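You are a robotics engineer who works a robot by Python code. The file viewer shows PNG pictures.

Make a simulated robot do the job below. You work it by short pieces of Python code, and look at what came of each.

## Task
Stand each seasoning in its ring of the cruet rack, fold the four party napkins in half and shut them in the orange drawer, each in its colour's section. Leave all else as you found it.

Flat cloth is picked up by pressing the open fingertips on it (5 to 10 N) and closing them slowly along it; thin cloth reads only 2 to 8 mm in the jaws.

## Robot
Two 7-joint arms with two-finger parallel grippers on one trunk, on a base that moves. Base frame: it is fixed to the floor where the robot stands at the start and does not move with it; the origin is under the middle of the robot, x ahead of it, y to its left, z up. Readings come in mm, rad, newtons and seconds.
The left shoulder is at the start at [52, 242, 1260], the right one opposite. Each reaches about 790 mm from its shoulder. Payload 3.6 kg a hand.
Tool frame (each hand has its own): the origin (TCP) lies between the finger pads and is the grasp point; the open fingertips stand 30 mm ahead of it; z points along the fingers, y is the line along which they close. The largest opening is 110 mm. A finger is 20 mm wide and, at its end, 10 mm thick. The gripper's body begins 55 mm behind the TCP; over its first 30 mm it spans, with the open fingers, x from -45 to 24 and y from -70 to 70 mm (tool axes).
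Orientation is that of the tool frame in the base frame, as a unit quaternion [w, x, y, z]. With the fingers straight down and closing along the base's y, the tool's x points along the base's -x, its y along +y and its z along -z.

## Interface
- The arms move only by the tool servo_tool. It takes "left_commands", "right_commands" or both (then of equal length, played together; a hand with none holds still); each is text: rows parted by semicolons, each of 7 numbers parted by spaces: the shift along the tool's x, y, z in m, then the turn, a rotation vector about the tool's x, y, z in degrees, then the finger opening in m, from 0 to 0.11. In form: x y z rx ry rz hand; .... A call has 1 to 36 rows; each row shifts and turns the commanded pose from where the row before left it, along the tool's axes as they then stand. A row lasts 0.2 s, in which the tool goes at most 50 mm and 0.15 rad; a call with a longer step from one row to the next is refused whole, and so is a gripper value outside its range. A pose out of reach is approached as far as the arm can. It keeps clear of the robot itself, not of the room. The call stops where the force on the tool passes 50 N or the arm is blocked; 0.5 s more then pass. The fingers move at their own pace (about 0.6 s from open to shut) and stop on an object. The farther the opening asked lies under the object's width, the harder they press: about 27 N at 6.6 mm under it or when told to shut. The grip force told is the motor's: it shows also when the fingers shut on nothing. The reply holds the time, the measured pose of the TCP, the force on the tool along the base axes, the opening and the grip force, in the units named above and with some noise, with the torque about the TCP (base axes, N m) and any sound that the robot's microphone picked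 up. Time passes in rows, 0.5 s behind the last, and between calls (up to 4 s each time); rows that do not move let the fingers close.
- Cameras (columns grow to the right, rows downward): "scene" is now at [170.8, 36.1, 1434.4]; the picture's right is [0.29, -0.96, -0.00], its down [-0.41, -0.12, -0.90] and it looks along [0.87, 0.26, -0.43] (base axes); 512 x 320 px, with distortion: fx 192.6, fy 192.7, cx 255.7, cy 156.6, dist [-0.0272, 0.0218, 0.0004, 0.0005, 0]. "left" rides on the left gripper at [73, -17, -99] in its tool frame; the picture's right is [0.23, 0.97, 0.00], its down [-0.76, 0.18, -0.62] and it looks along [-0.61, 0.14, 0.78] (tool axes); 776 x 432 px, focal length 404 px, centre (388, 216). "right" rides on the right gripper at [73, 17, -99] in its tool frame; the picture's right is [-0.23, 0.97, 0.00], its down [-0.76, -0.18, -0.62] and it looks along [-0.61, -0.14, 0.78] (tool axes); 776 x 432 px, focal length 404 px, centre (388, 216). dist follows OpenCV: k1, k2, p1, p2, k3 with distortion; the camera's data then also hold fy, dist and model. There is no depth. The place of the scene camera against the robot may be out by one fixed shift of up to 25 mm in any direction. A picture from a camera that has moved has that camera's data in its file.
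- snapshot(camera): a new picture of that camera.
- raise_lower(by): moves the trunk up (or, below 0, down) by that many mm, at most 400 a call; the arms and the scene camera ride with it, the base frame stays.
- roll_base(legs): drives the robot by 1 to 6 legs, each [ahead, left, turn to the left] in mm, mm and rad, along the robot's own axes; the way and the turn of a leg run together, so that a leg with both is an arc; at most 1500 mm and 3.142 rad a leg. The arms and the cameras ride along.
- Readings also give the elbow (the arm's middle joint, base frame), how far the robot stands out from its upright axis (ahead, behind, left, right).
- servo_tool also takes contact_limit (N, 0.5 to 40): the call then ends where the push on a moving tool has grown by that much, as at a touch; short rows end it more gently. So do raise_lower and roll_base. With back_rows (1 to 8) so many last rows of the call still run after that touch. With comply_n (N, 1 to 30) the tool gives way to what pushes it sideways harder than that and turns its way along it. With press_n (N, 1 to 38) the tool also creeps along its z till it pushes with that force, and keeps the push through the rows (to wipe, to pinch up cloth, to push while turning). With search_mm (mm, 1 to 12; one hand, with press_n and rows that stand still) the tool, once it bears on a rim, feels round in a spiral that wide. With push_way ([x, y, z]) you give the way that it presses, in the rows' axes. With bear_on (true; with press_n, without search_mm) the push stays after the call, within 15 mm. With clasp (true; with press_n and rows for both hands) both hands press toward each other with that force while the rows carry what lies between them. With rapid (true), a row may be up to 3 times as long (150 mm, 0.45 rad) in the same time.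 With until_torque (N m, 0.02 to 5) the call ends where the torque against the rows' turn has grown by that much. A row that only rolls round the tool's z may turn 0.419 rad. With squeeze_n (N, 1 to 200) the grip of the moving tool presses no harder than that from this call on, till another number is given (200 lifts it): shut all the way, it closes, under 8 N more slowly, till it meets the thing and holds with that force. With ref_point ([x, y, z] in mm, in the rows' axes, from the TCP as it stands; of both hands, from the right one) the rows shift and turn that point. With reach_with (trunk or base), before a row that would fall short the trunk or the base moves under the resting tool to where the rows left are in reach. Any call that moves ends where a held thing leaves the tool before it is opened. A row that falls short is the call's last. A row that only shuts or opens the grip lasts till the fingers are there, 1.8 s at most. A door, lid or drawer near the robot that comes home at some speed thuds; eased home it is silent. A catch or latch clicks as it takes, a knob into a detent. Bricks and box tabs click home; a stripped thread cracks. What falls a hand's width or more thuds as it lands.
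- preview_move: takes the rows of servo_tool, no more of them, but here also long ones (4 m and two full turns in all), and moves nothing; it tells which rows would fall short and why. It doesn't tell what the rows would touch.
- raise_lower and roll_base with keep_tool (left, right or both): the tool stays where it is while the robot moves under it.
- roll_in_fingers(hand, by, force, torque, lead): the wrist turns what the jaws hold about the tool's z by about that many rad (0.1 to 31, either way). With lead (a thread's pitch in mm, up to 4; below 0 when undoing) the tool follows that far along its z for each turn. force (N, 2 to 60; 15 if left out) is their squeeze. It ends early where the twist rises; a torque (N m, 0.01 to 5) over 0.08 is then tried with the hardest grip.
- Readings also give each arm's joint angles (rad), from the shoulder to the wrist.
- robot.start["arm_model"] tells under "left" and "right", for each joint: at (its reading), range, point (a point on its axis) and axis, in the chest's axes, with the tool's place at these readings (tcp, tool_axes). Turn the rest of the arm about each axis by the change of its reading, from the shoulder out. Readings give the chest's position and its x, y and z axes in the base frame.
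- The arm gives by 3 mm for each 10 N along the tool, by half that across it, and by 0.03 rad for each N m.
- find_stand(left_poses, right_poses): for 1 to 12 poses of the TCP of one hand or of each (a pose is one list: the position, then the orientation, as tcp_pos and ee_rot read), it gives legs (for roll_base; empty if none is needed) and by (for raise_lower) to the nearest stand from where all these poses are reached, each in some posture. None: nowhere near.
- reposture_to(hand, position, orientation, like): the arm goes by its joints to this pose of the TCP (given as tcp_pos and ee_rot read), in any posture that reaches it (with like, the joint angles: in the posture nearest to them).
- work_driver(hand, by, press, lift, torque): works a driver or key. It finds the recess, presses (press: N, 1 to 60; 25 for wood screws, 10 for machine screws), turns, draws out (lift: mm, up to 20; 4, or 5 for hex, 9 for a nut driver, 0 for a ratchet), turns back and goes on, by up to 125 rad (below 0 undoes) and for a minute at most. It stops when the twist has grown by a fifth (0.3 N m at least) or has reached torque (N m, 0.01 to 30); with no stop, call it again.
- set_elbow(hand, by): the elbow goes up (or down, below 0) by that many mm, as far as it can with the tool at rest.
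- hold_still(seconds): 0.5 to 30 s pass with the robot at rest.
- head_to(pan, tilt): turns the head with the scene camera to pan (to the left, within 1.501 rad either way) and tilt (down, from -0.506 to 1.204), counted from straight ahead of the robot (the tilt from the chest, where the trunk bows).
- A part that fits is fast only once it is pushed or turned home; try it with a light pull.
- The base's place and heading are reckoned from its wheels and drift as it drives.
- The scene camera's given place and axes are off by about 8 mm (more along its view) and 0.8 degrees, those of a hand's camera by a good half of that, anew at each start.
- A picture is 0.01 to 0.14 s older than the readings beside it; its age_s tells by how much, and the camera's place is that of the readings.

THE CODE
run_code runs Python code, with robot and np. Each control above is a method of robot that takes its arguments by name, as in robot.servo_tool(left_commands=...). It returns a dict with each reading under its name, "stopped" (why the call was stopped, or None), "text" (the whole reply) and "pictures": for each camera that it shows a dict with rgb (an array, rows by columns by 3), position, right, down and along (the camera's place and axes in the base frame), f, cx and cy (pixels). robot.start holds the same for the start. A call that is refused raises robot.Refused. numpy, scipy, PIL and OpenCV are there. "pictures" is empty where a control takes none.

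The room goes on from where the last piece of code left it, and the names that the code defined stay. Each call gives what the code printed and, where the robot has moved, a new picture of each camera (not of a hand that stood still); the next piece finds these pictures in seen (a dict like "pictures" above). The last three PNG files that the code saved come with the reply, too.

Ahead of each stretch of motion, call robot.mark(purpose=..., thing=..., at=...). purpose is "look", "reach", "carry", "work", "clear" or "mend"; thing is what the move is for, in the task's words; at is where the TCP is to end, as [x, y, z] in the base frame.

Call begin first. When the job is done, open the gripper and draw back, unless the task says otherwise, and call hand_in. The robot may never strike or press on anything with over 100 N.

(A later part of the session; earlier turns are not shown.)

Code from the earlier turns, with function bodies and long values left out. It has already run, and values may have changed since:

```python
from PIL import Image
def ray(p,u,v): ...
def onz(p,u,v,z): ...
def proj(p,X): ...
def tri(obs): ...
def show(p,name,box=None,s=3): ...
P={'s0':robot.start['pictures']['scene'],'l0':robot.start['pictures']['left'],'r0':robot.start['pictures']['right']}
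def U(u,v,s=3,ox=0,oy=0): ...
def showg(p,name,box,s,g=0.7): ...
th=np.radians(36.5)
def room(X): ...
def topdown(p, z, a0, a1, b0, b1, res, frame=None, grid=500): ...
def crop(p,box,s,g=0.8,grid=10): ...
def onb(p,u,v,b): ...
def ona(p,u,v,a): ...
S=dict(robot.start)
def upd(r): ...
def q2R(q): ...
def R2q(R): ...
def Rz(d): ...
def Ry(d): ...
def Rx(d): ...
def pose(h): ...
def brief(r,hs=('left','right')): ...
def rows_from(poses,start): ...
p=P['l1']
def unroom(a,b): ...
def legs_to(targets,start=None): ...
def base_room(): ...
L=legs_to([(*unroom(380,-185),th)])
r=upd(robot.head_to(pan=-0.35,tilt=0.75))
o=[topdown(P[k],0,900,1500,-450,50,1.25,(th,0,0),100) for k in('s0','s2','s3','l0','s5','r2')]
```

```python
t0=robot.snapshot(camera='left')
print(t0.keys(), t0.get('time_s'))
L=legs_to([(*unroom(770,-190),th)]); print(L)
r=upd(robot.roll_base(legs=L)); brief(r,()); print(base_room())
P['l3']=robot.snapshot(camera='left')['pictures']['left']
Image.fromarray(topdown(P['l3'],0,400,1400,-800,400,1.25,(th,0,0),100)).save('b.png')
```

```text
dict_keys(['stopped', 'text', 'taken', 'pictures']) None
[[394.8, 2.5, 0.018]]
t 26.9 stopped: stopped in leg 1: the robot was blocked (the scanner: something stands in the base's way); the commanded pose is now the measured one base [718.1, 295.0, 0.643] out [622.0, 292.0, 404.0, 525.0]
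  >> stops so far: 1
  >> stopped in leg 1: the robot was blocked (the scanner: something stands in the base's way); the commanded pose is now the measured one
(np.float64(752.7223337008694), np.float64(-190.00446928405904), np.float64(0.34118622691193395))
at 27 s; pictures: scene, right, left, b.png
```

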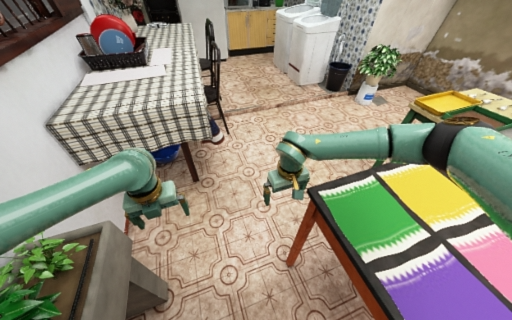

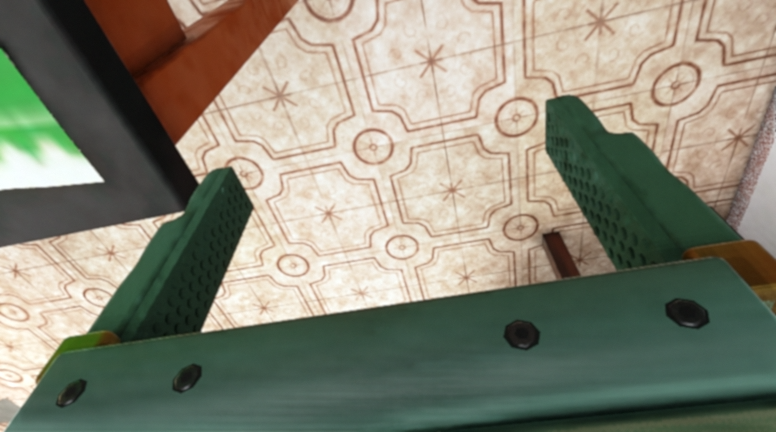

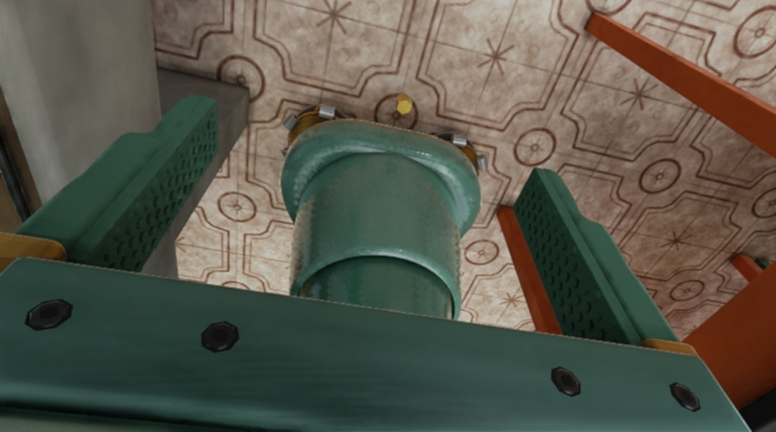

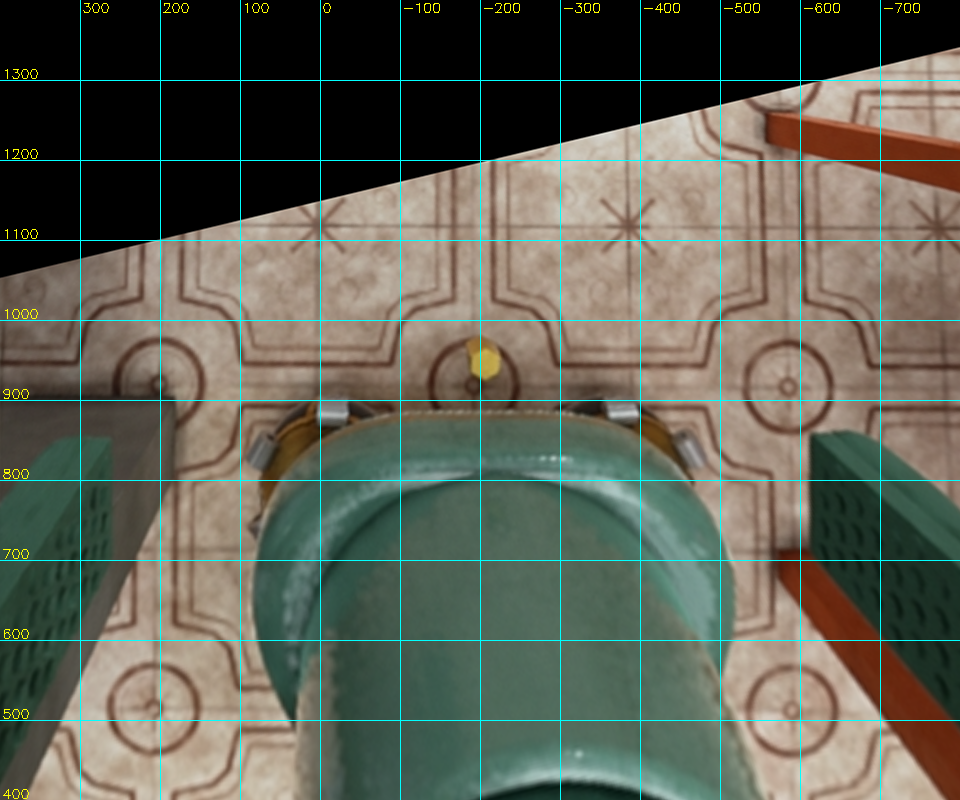

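```python
print(r['text'])
p=P['l3']
Image.fromarray(crop(p,(330,40,490,150),9,g=0.7,grid=10)).save('a.png')
Image.fromarray(crop(P['l0'],(430,120,560,230),9,g=1,grid=10)).save('b.png')
X,e=tri([(P['l3'],404.5,104.5),(P['r2'],562.7,22),(P['l0'],494.3,193.5)]); print(X,room(X),e)
for k in('l3','l0','r2'): print(k,proj(P[k],[X[0],X[1],0]))
```

```text
time_s: 26.9
left_tcp_pos: [1076.2, 688.4, 890.7]
left_ee_rot: [-0.002, 0.949, 0.317, 0.0]
left_contact_force: [0.3, -0.7, -0.6]
left_ft_torque: [-0.01, -0.01, 0.0]
left_grip_width: 110.0
left_grip_force: 0.2
left_joint angles: [1.237, 0.405, -1.459, 1.487, 1.702, -1.766, -1.511]
left_elbow: [775.5, 760.8, 1141.3]
right_tcp_pos: [1262.6, 381.5, 865.7]
right_ee_rot: [-0.002, -0.312, 0.95, 0.0]
right_contact_force: [-0.8, 0.4, -0.7]
right_ft_torque: [0.01, 0.02, -0.03]
right_grip_width: 109.9
right_grip_force: 0.1
right_joint angles: [1.311, 0.841, -1.682, 1.696, -2.302, 1.445, -2.625]
right_elbow: [1203.3, 92.1, 1177.4]
trunk travel left (down, up): [-375.0, 388.0]
robot x, y, heading: [718.1, 295.0, 0.643]
stands out: [622.0, 292.0, 404.0, 525.0]
chest position: [776.6, 340.7, 1253.4]
chest axes: [[0.7947, 0.5946, -0.1217], [-0.599, 0.8007, 0.0007], [0.0978, 0.0723, 0.9926]]
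head pan, tilt: [-0.351, 0.75]
stops so far: 1
stopped in leg 1: the robot was blocked (the scanner: something stands in the base's way); the commanded pose is now the measured one
[934.3 465.  194.6] [1027.7 -181.9  194.6] [2.8, 5.9, 7.8]
l3 [[402.7  73.3]]
l0 [[482.7 152.5]]
r2 [[528.9   0.5]]
at 27 s; pictures: a.png, b.png
```

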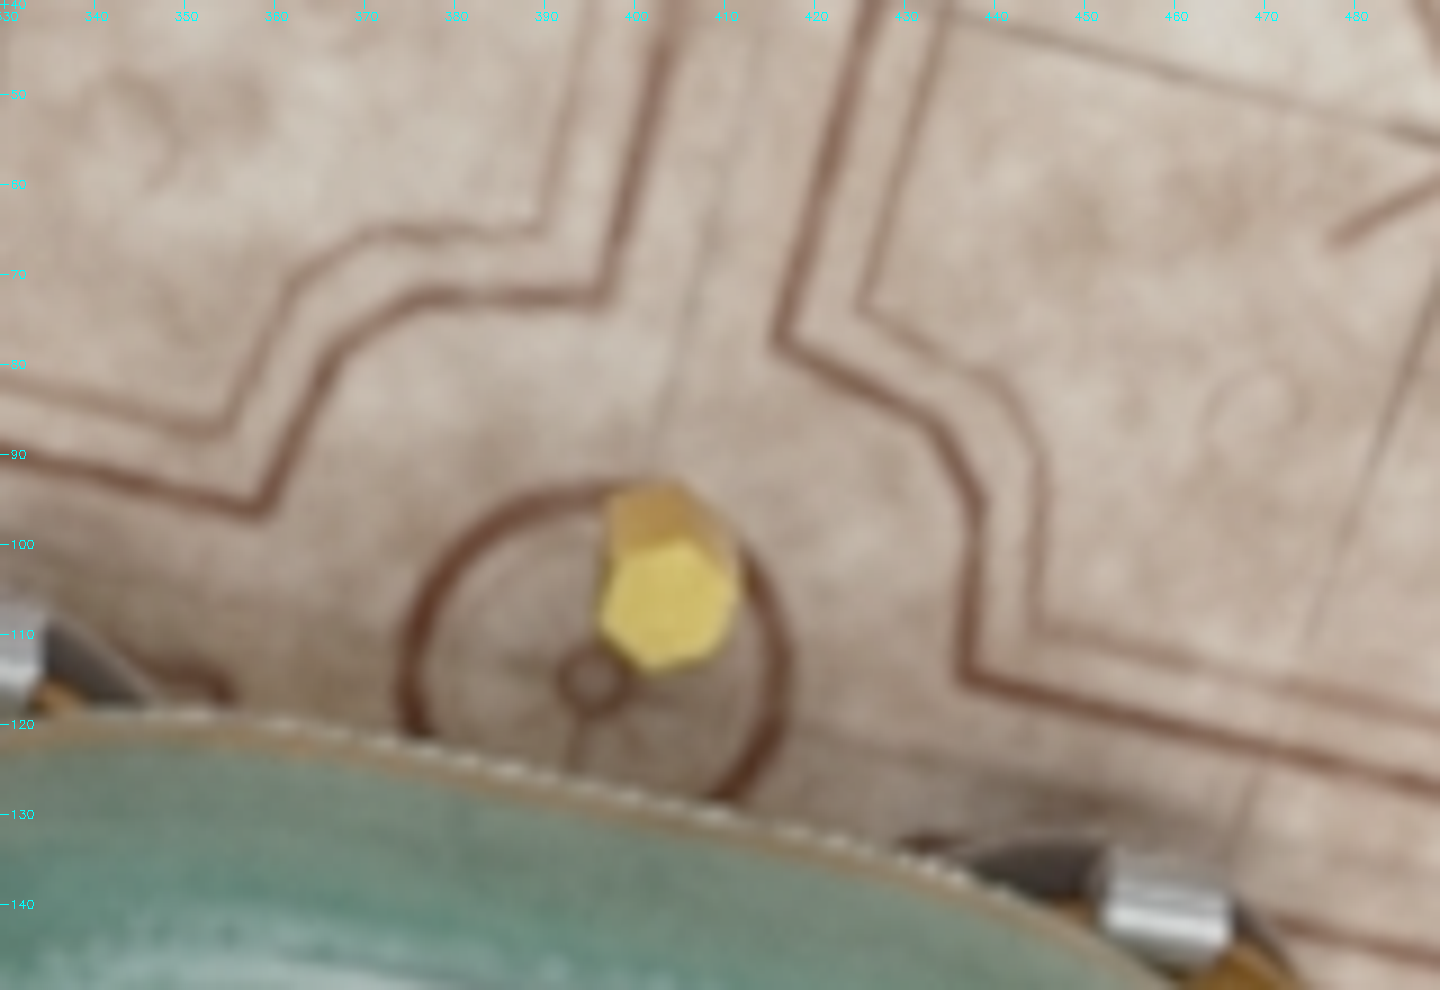

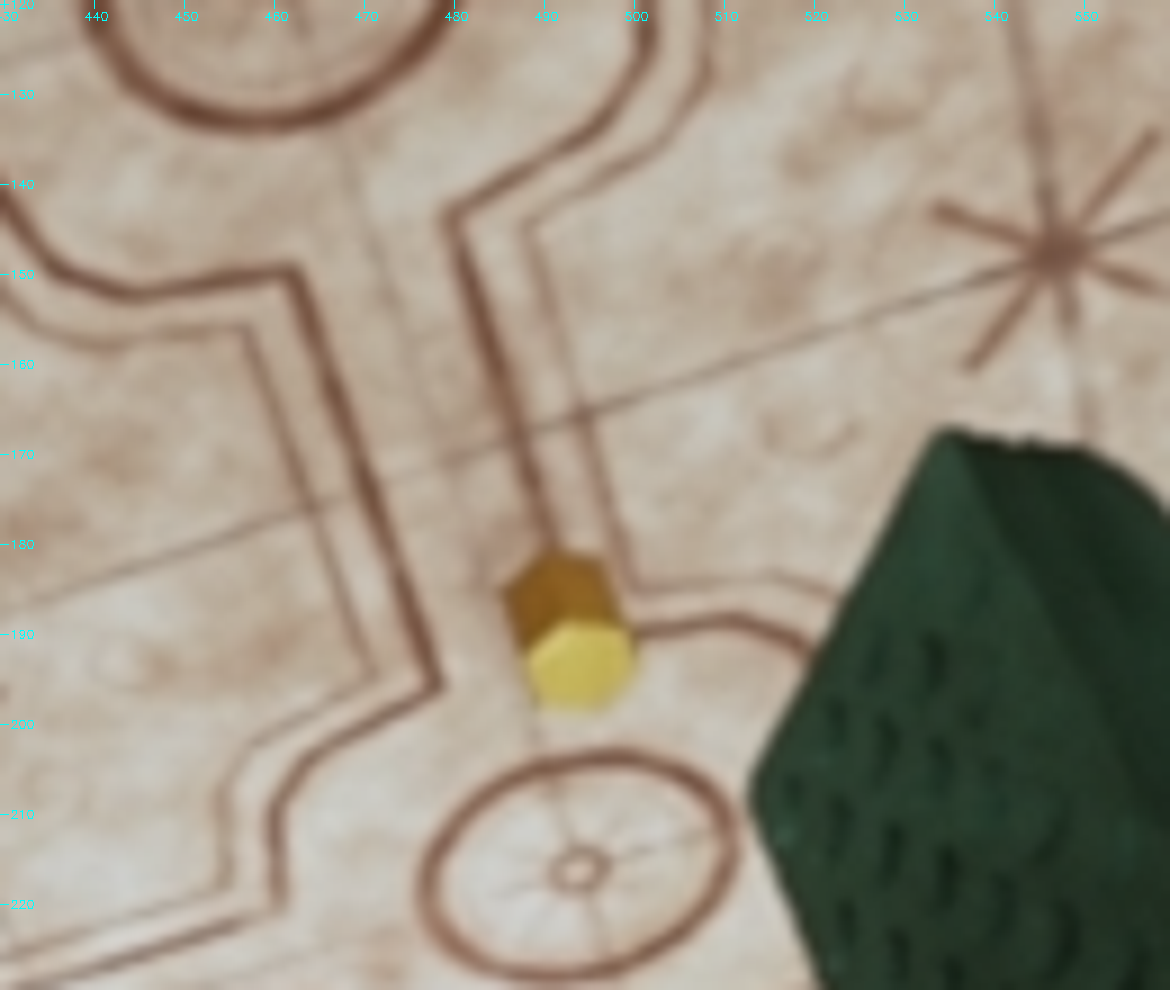

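```python
robot.mark(purpose='look',thing='other way to the orange drawer',at=S['right_tcp_pos'])
r=upd(robot.head_to(pan=-1.35,tilt=0.5))
P['s6']=robot.snapshot(camera='scene')['pictures']['scene']
show(P['s6'],'a.png')
print(room(P['s6']['position']))
```

```text
[ 879.5 -307.5 1417.8]
at 29 s; pictures: scene, a.png
```

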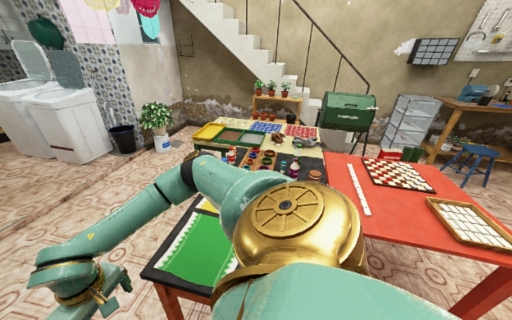

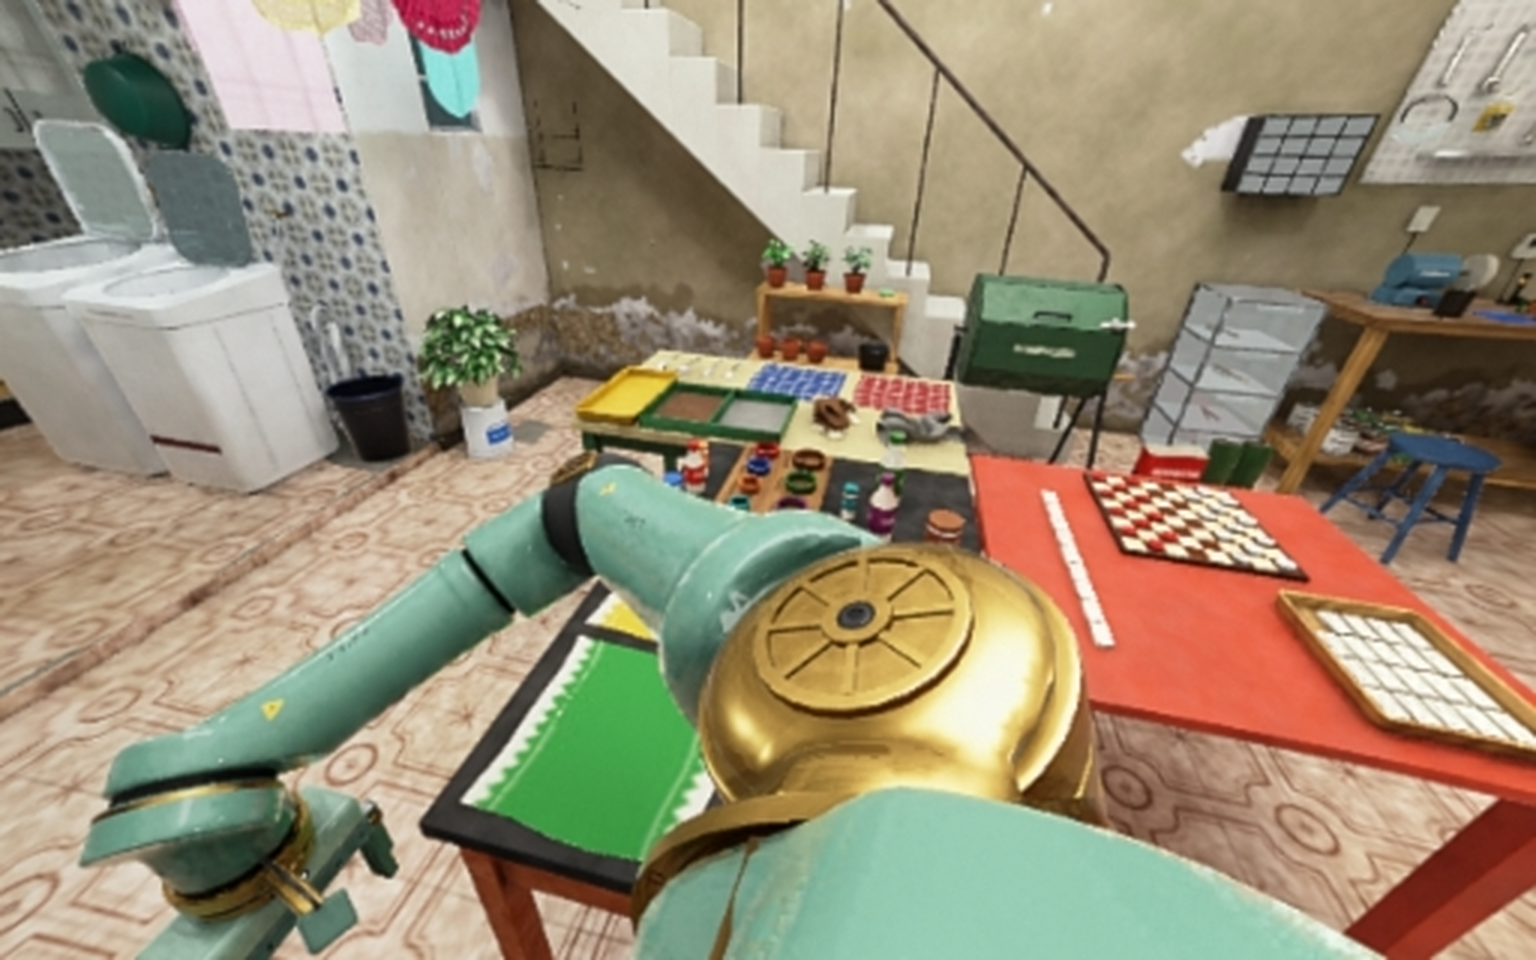

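```python
Image.fromarray(crop(P['s6'],(180,70,400,170),7)).save('a.png')
def T(*obs):
    X,e=tri([(P[k],u,v) for k,u,v in obs]); return room(X),e
print('pot top1',T(('s1',171,102.5),('s6',258.3,91.5)))
print('pot top3',T(('s1',195,102.5),('s6',284.5,93.5)))
print('pot low1',T(('s1',169.5,124),('s6',255,115.5)))
print('pot low3',T(('s1',185.3,124),('s6',272,117)))
print('black pot',T(('s1',202.3,124),('s6',290.7,118)))
print('yt corner',T(('s1',202,128.5),('s6',317.5,127.5)))
print('yt corner2',T(('s1',108,127.8),('s6',219,116.5)))
print('comp handle',T(('s1',243.5,107),('s6',350.5,104.5)))
print('comp text',T(('s1',243.3,117.3),('s6',347.7,116.7)))
```

```text
pot top1 (array([ 1489.6, -3216.9,   880.7]), [1.4, 1.4])
pot top3 (array([ 1098.8, -3204.5,   883.5]), [1.6, 1.6])
pot low1 (array([ 1481.9, -3013.2,   581.5]), [8.9, 8.9])
pot low3 (array([ 1228.5, -3007.2,   585.7]), [8.2, 8.2])
black pot (array([  962.1, -3011.2,   591.8]), [2.9, 2.9])
yt corner (array([  677.9, -2095.8,   809.7]), [4.4, 4.4])
yt corner2 (array([ 1601.4, -1972.1,   853.3]), [0.0, 0.0])
comp handle (array([  291.3, -2735.2,   908.9]), [3.9, 3.9])
comp text (array([  294.6, -2701.3,   776. ]), [6.6, 6.6])
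at 29 s; pictures: a.png
```

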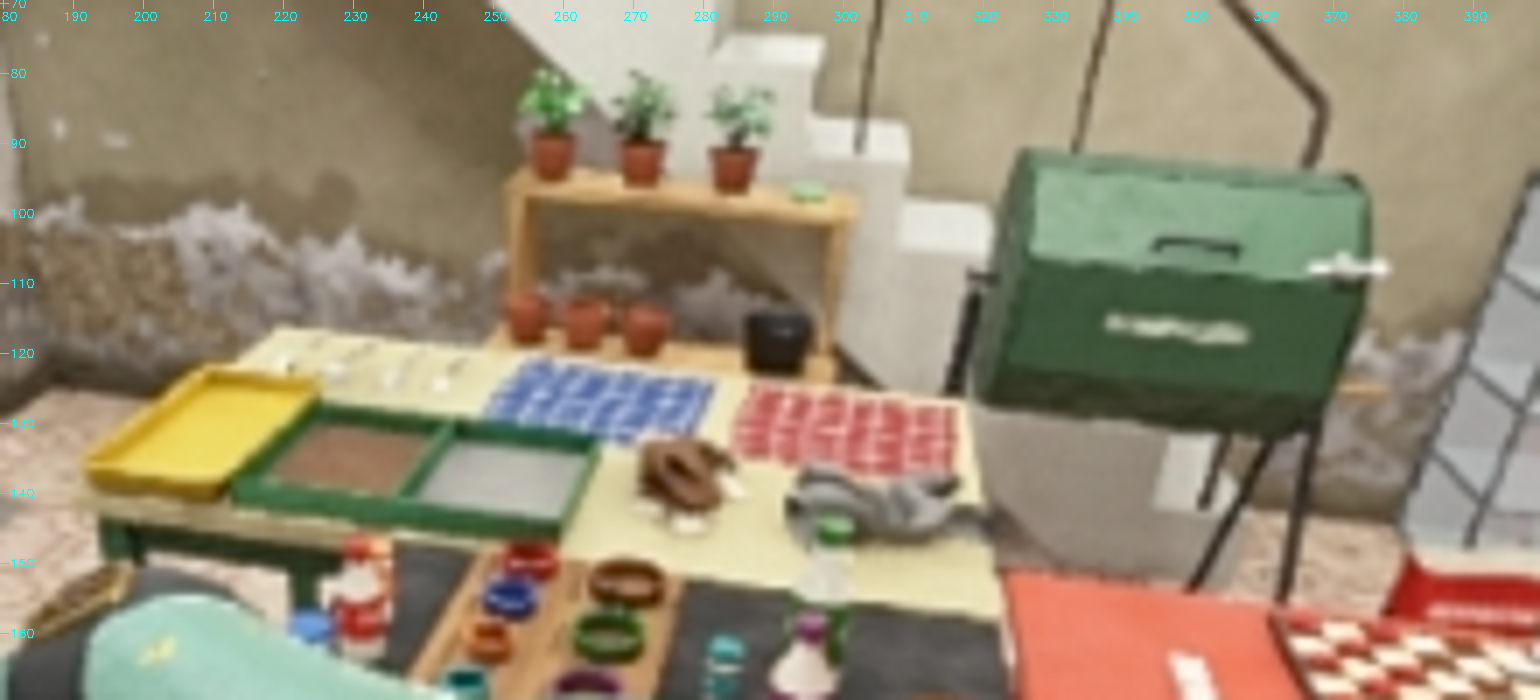

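```python
p=P['l1']
for c in [(607,146),(735,103),(617,228),(725,195),(728,357)]: print('stool/foos foot',room(onz(p,*c,0)))
print('seat',T(('l1',752,285),('s1',*U(985,860))))
p=P['s4']
for c in [(995,727),(807,578),(1097,660)]: print('foos foot',room(onz(p,*U(*c),0)))
print('handle1',T(('s1',*U(1325,486)),('s4',*U(875,470))))
print('handle2',T(('s1',*U(1252,434)),('s4',*U(827,441))))
for z in (780,820):
    print(z,[room(onz(p,*U(*c),z)) for c in [(875,470),(827,441),(752,426),(925,484),(1055,500)]])
print('comp top',T(('s1',224.3,97),('s6',325.3,91)),T(('s1',263.5,97.3),('s6',372,95)))
print('comp front corners',T(('s1',223.5,110),('s6',325,106)),T(('s1',264.5,110),('s6',375,109.5)))
print('bag',room(onz(P['s1'],283,164.5,0)),room(onz(P['s1'],295,164.5,0)),'boots',room(onz(P['s1'],303,160.5,0)))
print('clothes pink bottom',T(('s0',*U(928,201)),('s6',*U(230,128))),T(('s0',*U(990,201)),('s6',*U(346,133))))
print('clothes red bottom',T(('s0',*U(1075,141)),('s6',*U(445,53))), 'yellow',T(('s0',*U(975,143)),('s6',*U(312,33))),'teal',T(('s0',*U(1085,186)),('s6',*U(455,118))))
print('plant',room(onz(P['s6'],*U(490,457),0)),'step',room(onz(P['s6'],*U(200,590),0)))
print('yt',T(('s5',*U(1068,243)),('s6',*U(577,418))),T(('s5',*U(1228,217)),('s6',219,116.5)))
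```

```text
stool/foos foot [-184.3 -593.3    0. ]
stool/foos foot [-184.9 -903.4    0. ]
stool/foos foot [-504.3 -595.4    0. ]
stool/foos foot [-496.4 -900.8   -0. ]
stool/foos foot [-1452.6  -973.9     0. ]
seat (array([-287.3, -698.8,  459.2]), [26.0, 26.0])
foos foot [-1460.7  -998.9     0. ]
foos foot [-1498.  -2107.5     0. ]
foos foot [-2082.7 -1006.9     0. ]
handle1 (array([-1233.1, -1407.8,   815.3]), [6.8, 6.8])
handle2 (array([-1237.7, -1662.9,   844.2]), [6.8, 6.8])
780 [array([-1314.2, -1494.9,   780. ]), array([-1382.3, -1846.2,   780. ]), array([-1245.5, -2190.6,   780. ]), array([-1359.8, -1312.2,   780. ]), array([-1589.5, -1012.5,   780. ])]
820 [array([-1236.8, -1413.4,   820. ]), array([-1300.8, -1743.6,   820. ]), array([-1172.2, -2067.3,   820. ]), array([-1279.7, -1241.6,   820. ]), array([-1495.6,  -959.9,   820. ])]
comp top (array([  576.3, -2927.8,  1007. ]), [4.8, 4.8]) (array([   26.3, -2953.5,   999.3]), [6.7, 6.7])
comp front corners (array([  566. , -2754.7,   862.4]), [4.8, 4.8]) (array([   11.2, -2755.5,   869.3]), [1.4, 1.4])
bag [ -298.3 -2842.5     0. ] [ -487.6 -2848.7     0. ] boots [ -640.1 -2992.6     0. ]
clothes pink bottom (array([ 2892.2, -1896.4,  1429.2]), [3.3, 3.3]) (array([ 2782.2, -2185.9,  1432. ]), [1.5, 1.5])
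clothes red bottom (array([ 2433.2, -2311. ,  1671.4]), [2.2, 2.2]) yellow (array([ 2268.8, -1665.4,  1627.7]), [8.1, 8.1]) teal (array([ 2932. , -2935.3,  1510.8]), [0.0, 0.0])
plant [ 2817.1 -2551.2     0. ] step [ 3147.3 -1400.6     0. ]
yt (array([ 1566.2, -1400.1,   860.5]), [5.9, 5.9]) (array([ 1635.2, -2046.2,   820.8]), [7.0, 7.0])
at 29 s; pictures: none, as the robot has not moved
```

```python
def RT(a,b,hd): 
    x,y=unroom(a,b); return (x,y,th+np.radians(hd))
def tcp_after(t,h='right'):
    x,y,hh=S['robot x, y, heading']; p=np.array(S[h+'_tcp_pos'])-[x,y,0]
    return [float(v) for v in Rz(np.degrees(t[2]-hh)).apply(p)+[t[0],t[1],0]]
tg=[RT(380,-190,0),RT(-250,-90,-40),RT(-780,-230,-80)]
robot.mark(purpose='mend',thing='way round to the table\'s front, the passage being blocked',at=tcp_after(tg[-1]))
r=upd(robot.raise_lower(by=180)); brief(r,())
r=upd(robot.head_to(pan=0.0,tilt=0.65))
L=legs_to(tg); print(L)
r=upd(robot.roll_base(legs=L)); brief(r); print(base_room())
P['s7']=robot.snapshot(camera='scene')['pictures']['scene']
show(P['s7'],'a.png')
Image.fromarray(topdown(P['s7'],0,-2200,1000,-3600,0,4,(th,0,0),250)).save('b.png')
```

```text
t 31.1 stopped: None base [718.1, 295.0, 0.643] out [622.0, 292.0, 392.0, 514.0]
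  >> stops so far: 1
[[-372.7, 1.1, -0.006], [-639.1, -124.0, -0.6981], [-146.7, -539.9, -0.6981]]
t 42.9 stopped: stopped in leg 2: the robot was blocked (the scanner: something stands in the base's way); the commanded pose is now the measured one base [-140.8, -213.9, -0.054] out [621.0, 291.0, 362.0, 484.0]
  left [383.0, -140.7, 1072.0] [0.001, 1.0, -0.026, 0.003] F [-0.3, -0.2, 0.0] w 110.0 gf 0.0 
    q [1.065, 0.229, -1.23, 1.086, 1.593, -1.815, -1.782] elb [169.5, 58.9, 1296.0]
  right [328.2, -496.9, 1045.9] [-0.001, 0.031, 1.0, -0.001] F [-0.3, 0.4, 0.7] w 109.9 gf 0.1 
    q [1.34, 0.654, -1.866, 1.346, -2.039, 1.299, -2.754] elb [113.9, -636.6, 1369.0]
  >> stops so far: 2
  >> stopped in leg 2: the robot was blocked (the scanner: something stands in the base's way); the commanded pose is now the measured one
(np.float64(-240.41564006101612), np.float64(-88.19393411143392), np.float64(-39.59397209370645))
at 43 s; pictures: scene, right, left, a.png, b.png
```

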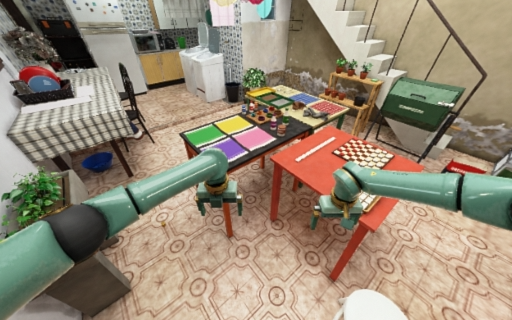

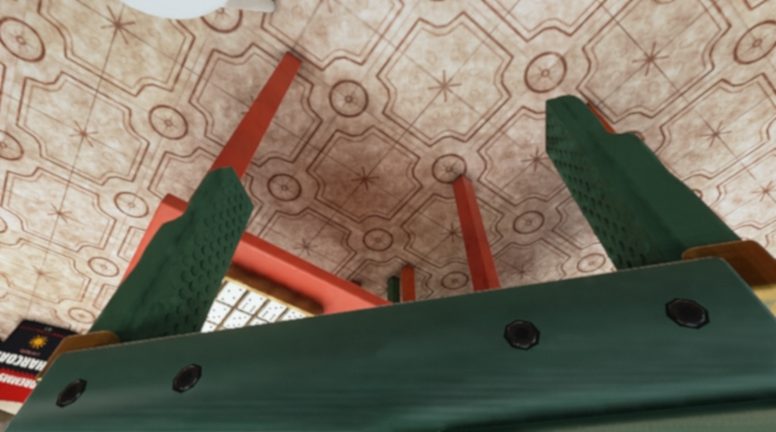

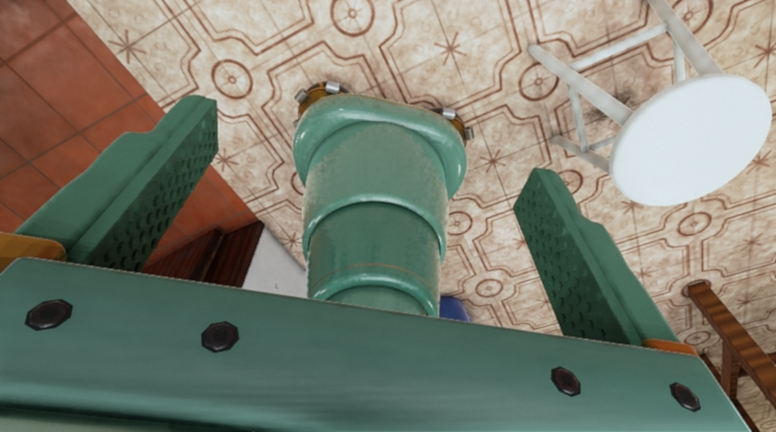

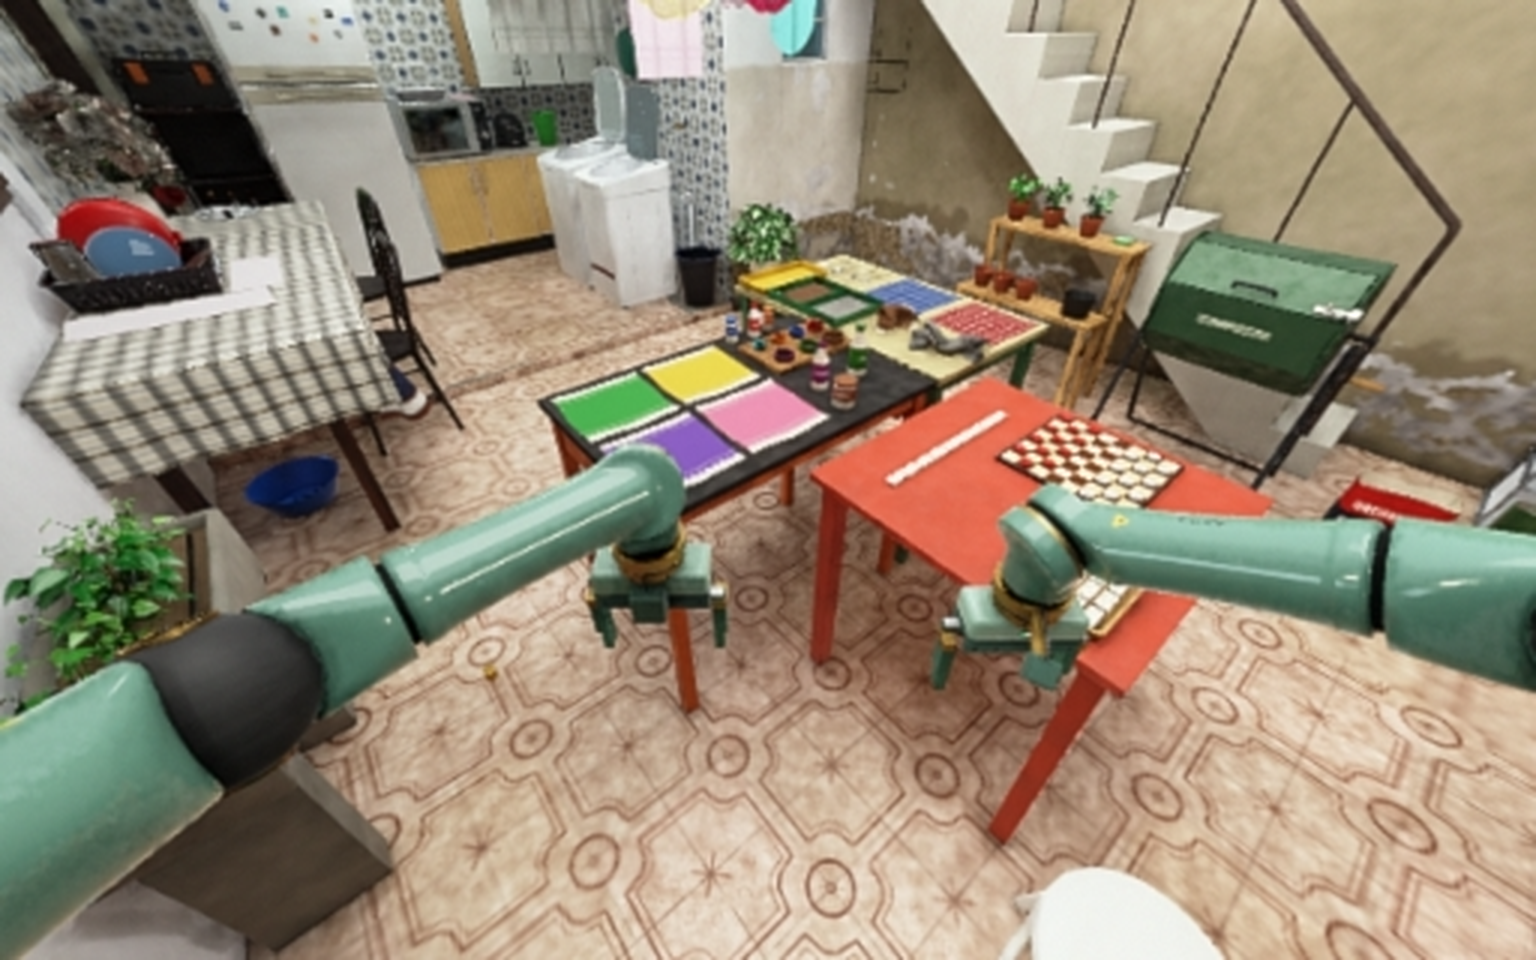

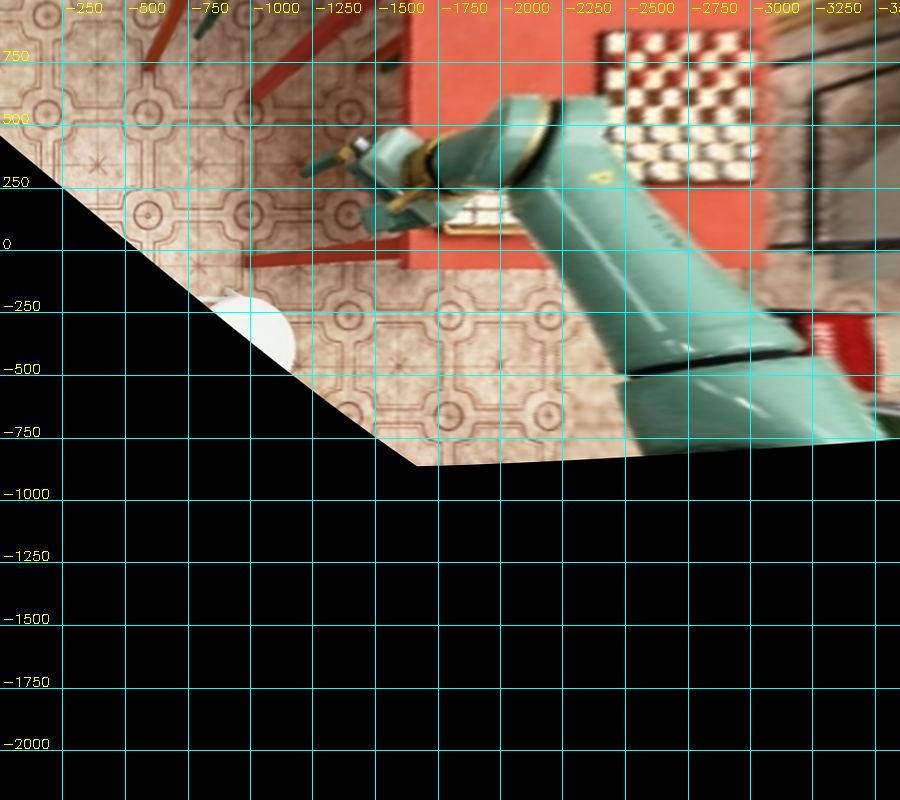

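```python
P['l4']=seen['left']; p=P['l4']
for z in (0,200,400,600): print(z,[room(onz(p,*c,z)) for c in [(441,296),(462,303),(471,322)]])
Image.fromarray(topdown(p,0,-2000,500,-1400,1000,2.5,(th,0,0),250)).save('b.png')
Image.fromarray(np.hstack([crop(p,(400,250,540,350),5),crop(P['l2'],(460,260,600,360),5)])).save('c.png')
robot.mark(purpose='look',thing='what stands in the way',at=S['right_tcp_pos'])
r=upd(robot.head_to(pan=-1.5,tilt=0.7))
P['s8']=robot.snapshot(camera='scene')['pictures']['scene']
show(P['s8'],'a.png')
```

```text
0 [array([-1035.6,    21.6,     0. ]), array([-1120.6,   -44.4,     0. ]), array([-1266.8,   -35.7,     0. ])]
200 [array([-809.4,  -45.9,  200. ]), array([-879.9, -100.6,  200. ]), array([-1001.1,   -93.4,   200. ])]
400 [array([-583.1, -113.3,  400. ]), array([-639.1, -156.8,  400. ]), array([-735.4, -151. ,  400. ])]
600 [array([-356.9, -180.8,  600. ]), array([-398.3, -213. ,  600. ]), array([-469.6, -208.7,  600. ])]
at 45 s; pictures: scene, b.png, c.png, a.png
```

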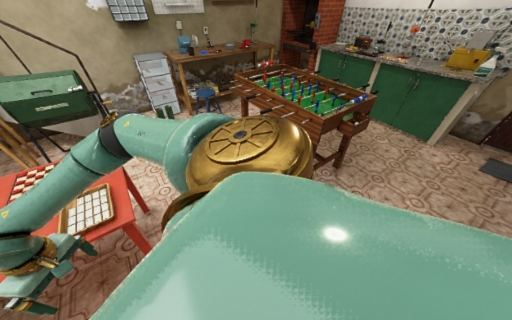

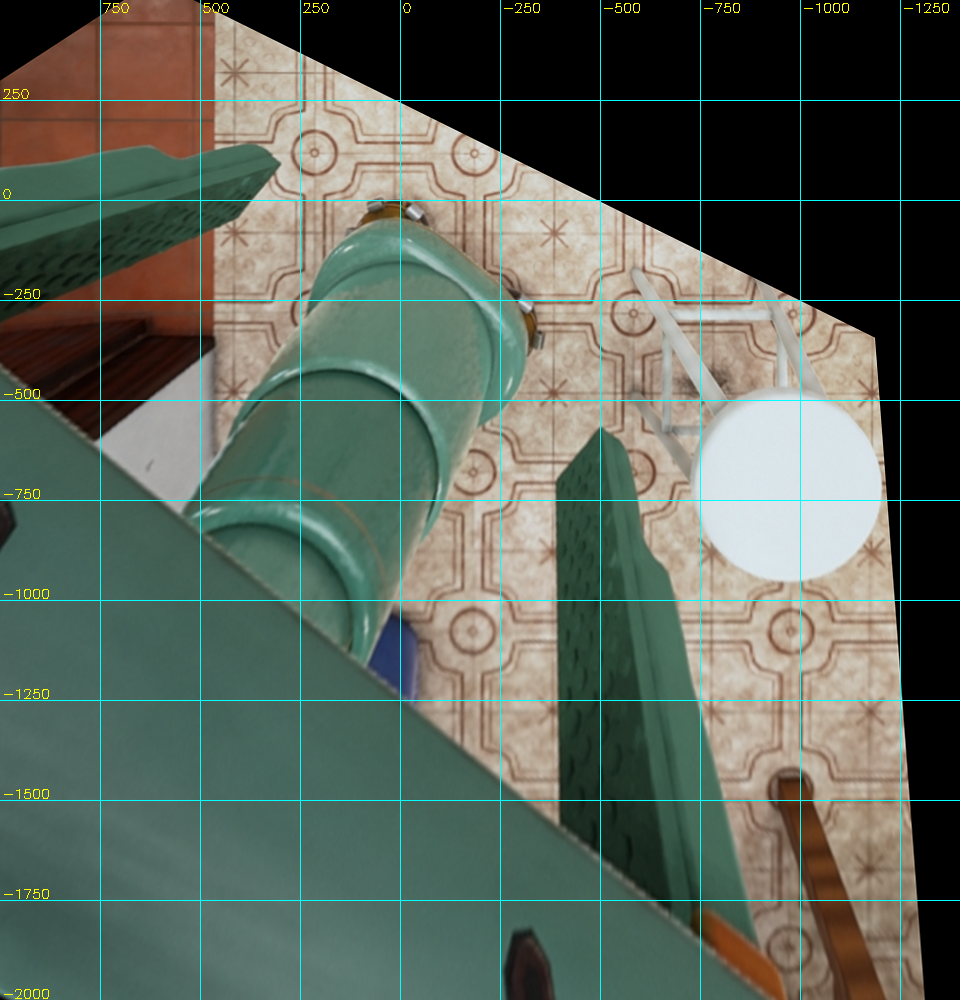

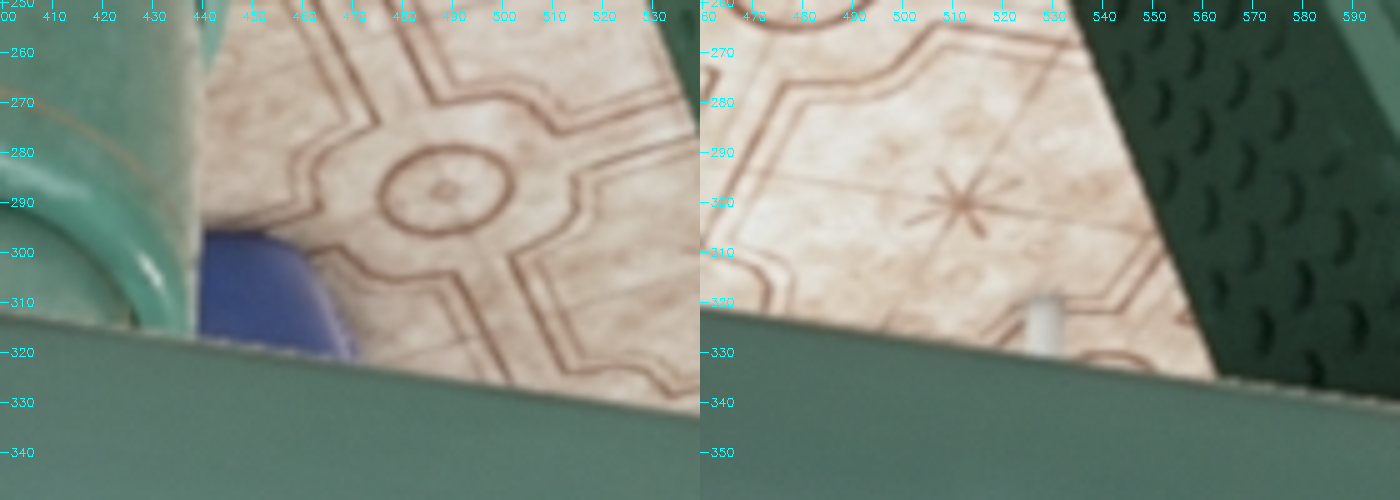

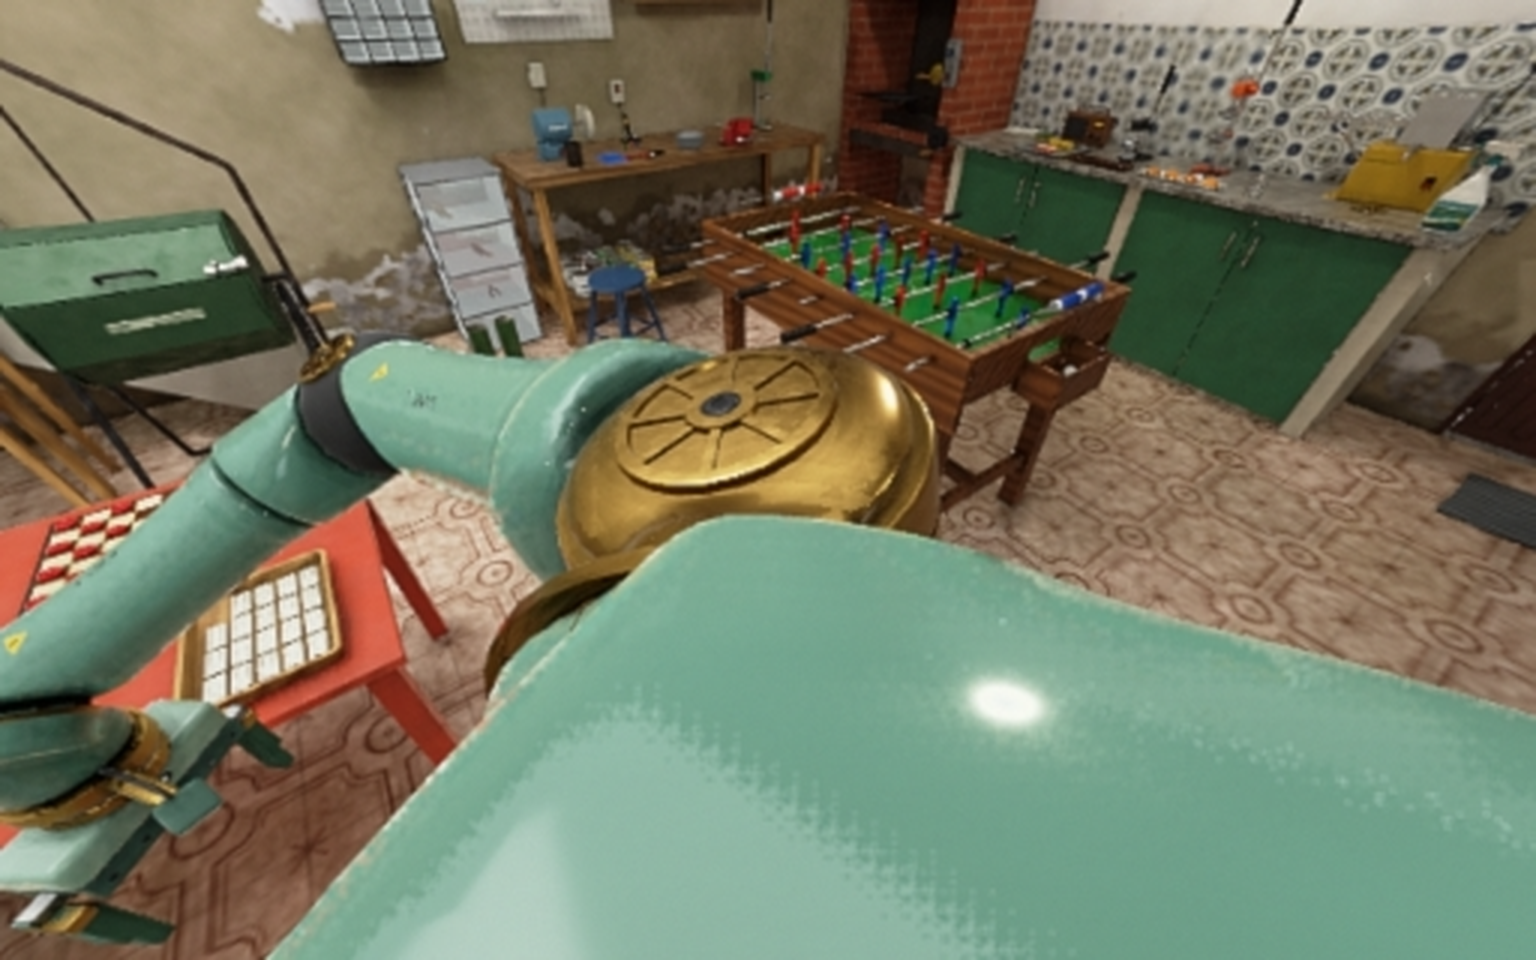

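```python
a,b,hd=base_room(); tg=[RT(a,b,-115)]
robot.mark(purpose='mend',thing='way round to the table\'s front',at=tcp_after(tg[-1]))
r=upd(robot.head_to(pan=-0.5,tilt=0.8))
r=upd(robot.roll_base(legs=legs_to(tg))); brief(r,()); print(base_room())
P['s9']=robot.snapshot(camera='scene')['pictures']['scene']; P['l5']=robot.snapshot(camera='left')['pictures']['left']
show(P['s9'],'a.png')
Image.fromarray(np.hstack([topdown(P[k],0,-2000,750,-1400,1000,3.2,(th,0,0),250) for k in('s9','l5')])).save('b.png')
```

```text
t 50.1 stopped: None base [-142.2, -210.6, -1.387] out [621.0, 318.0, 361.0, 484.0]
  >> stops so far: 2
(np.float64(-239.57812446960077), np.float64(-84.70845456994523), np.float64(-115.96924618464517))
at 50 s; pictures: scene, right, left, a.png, b.png
```

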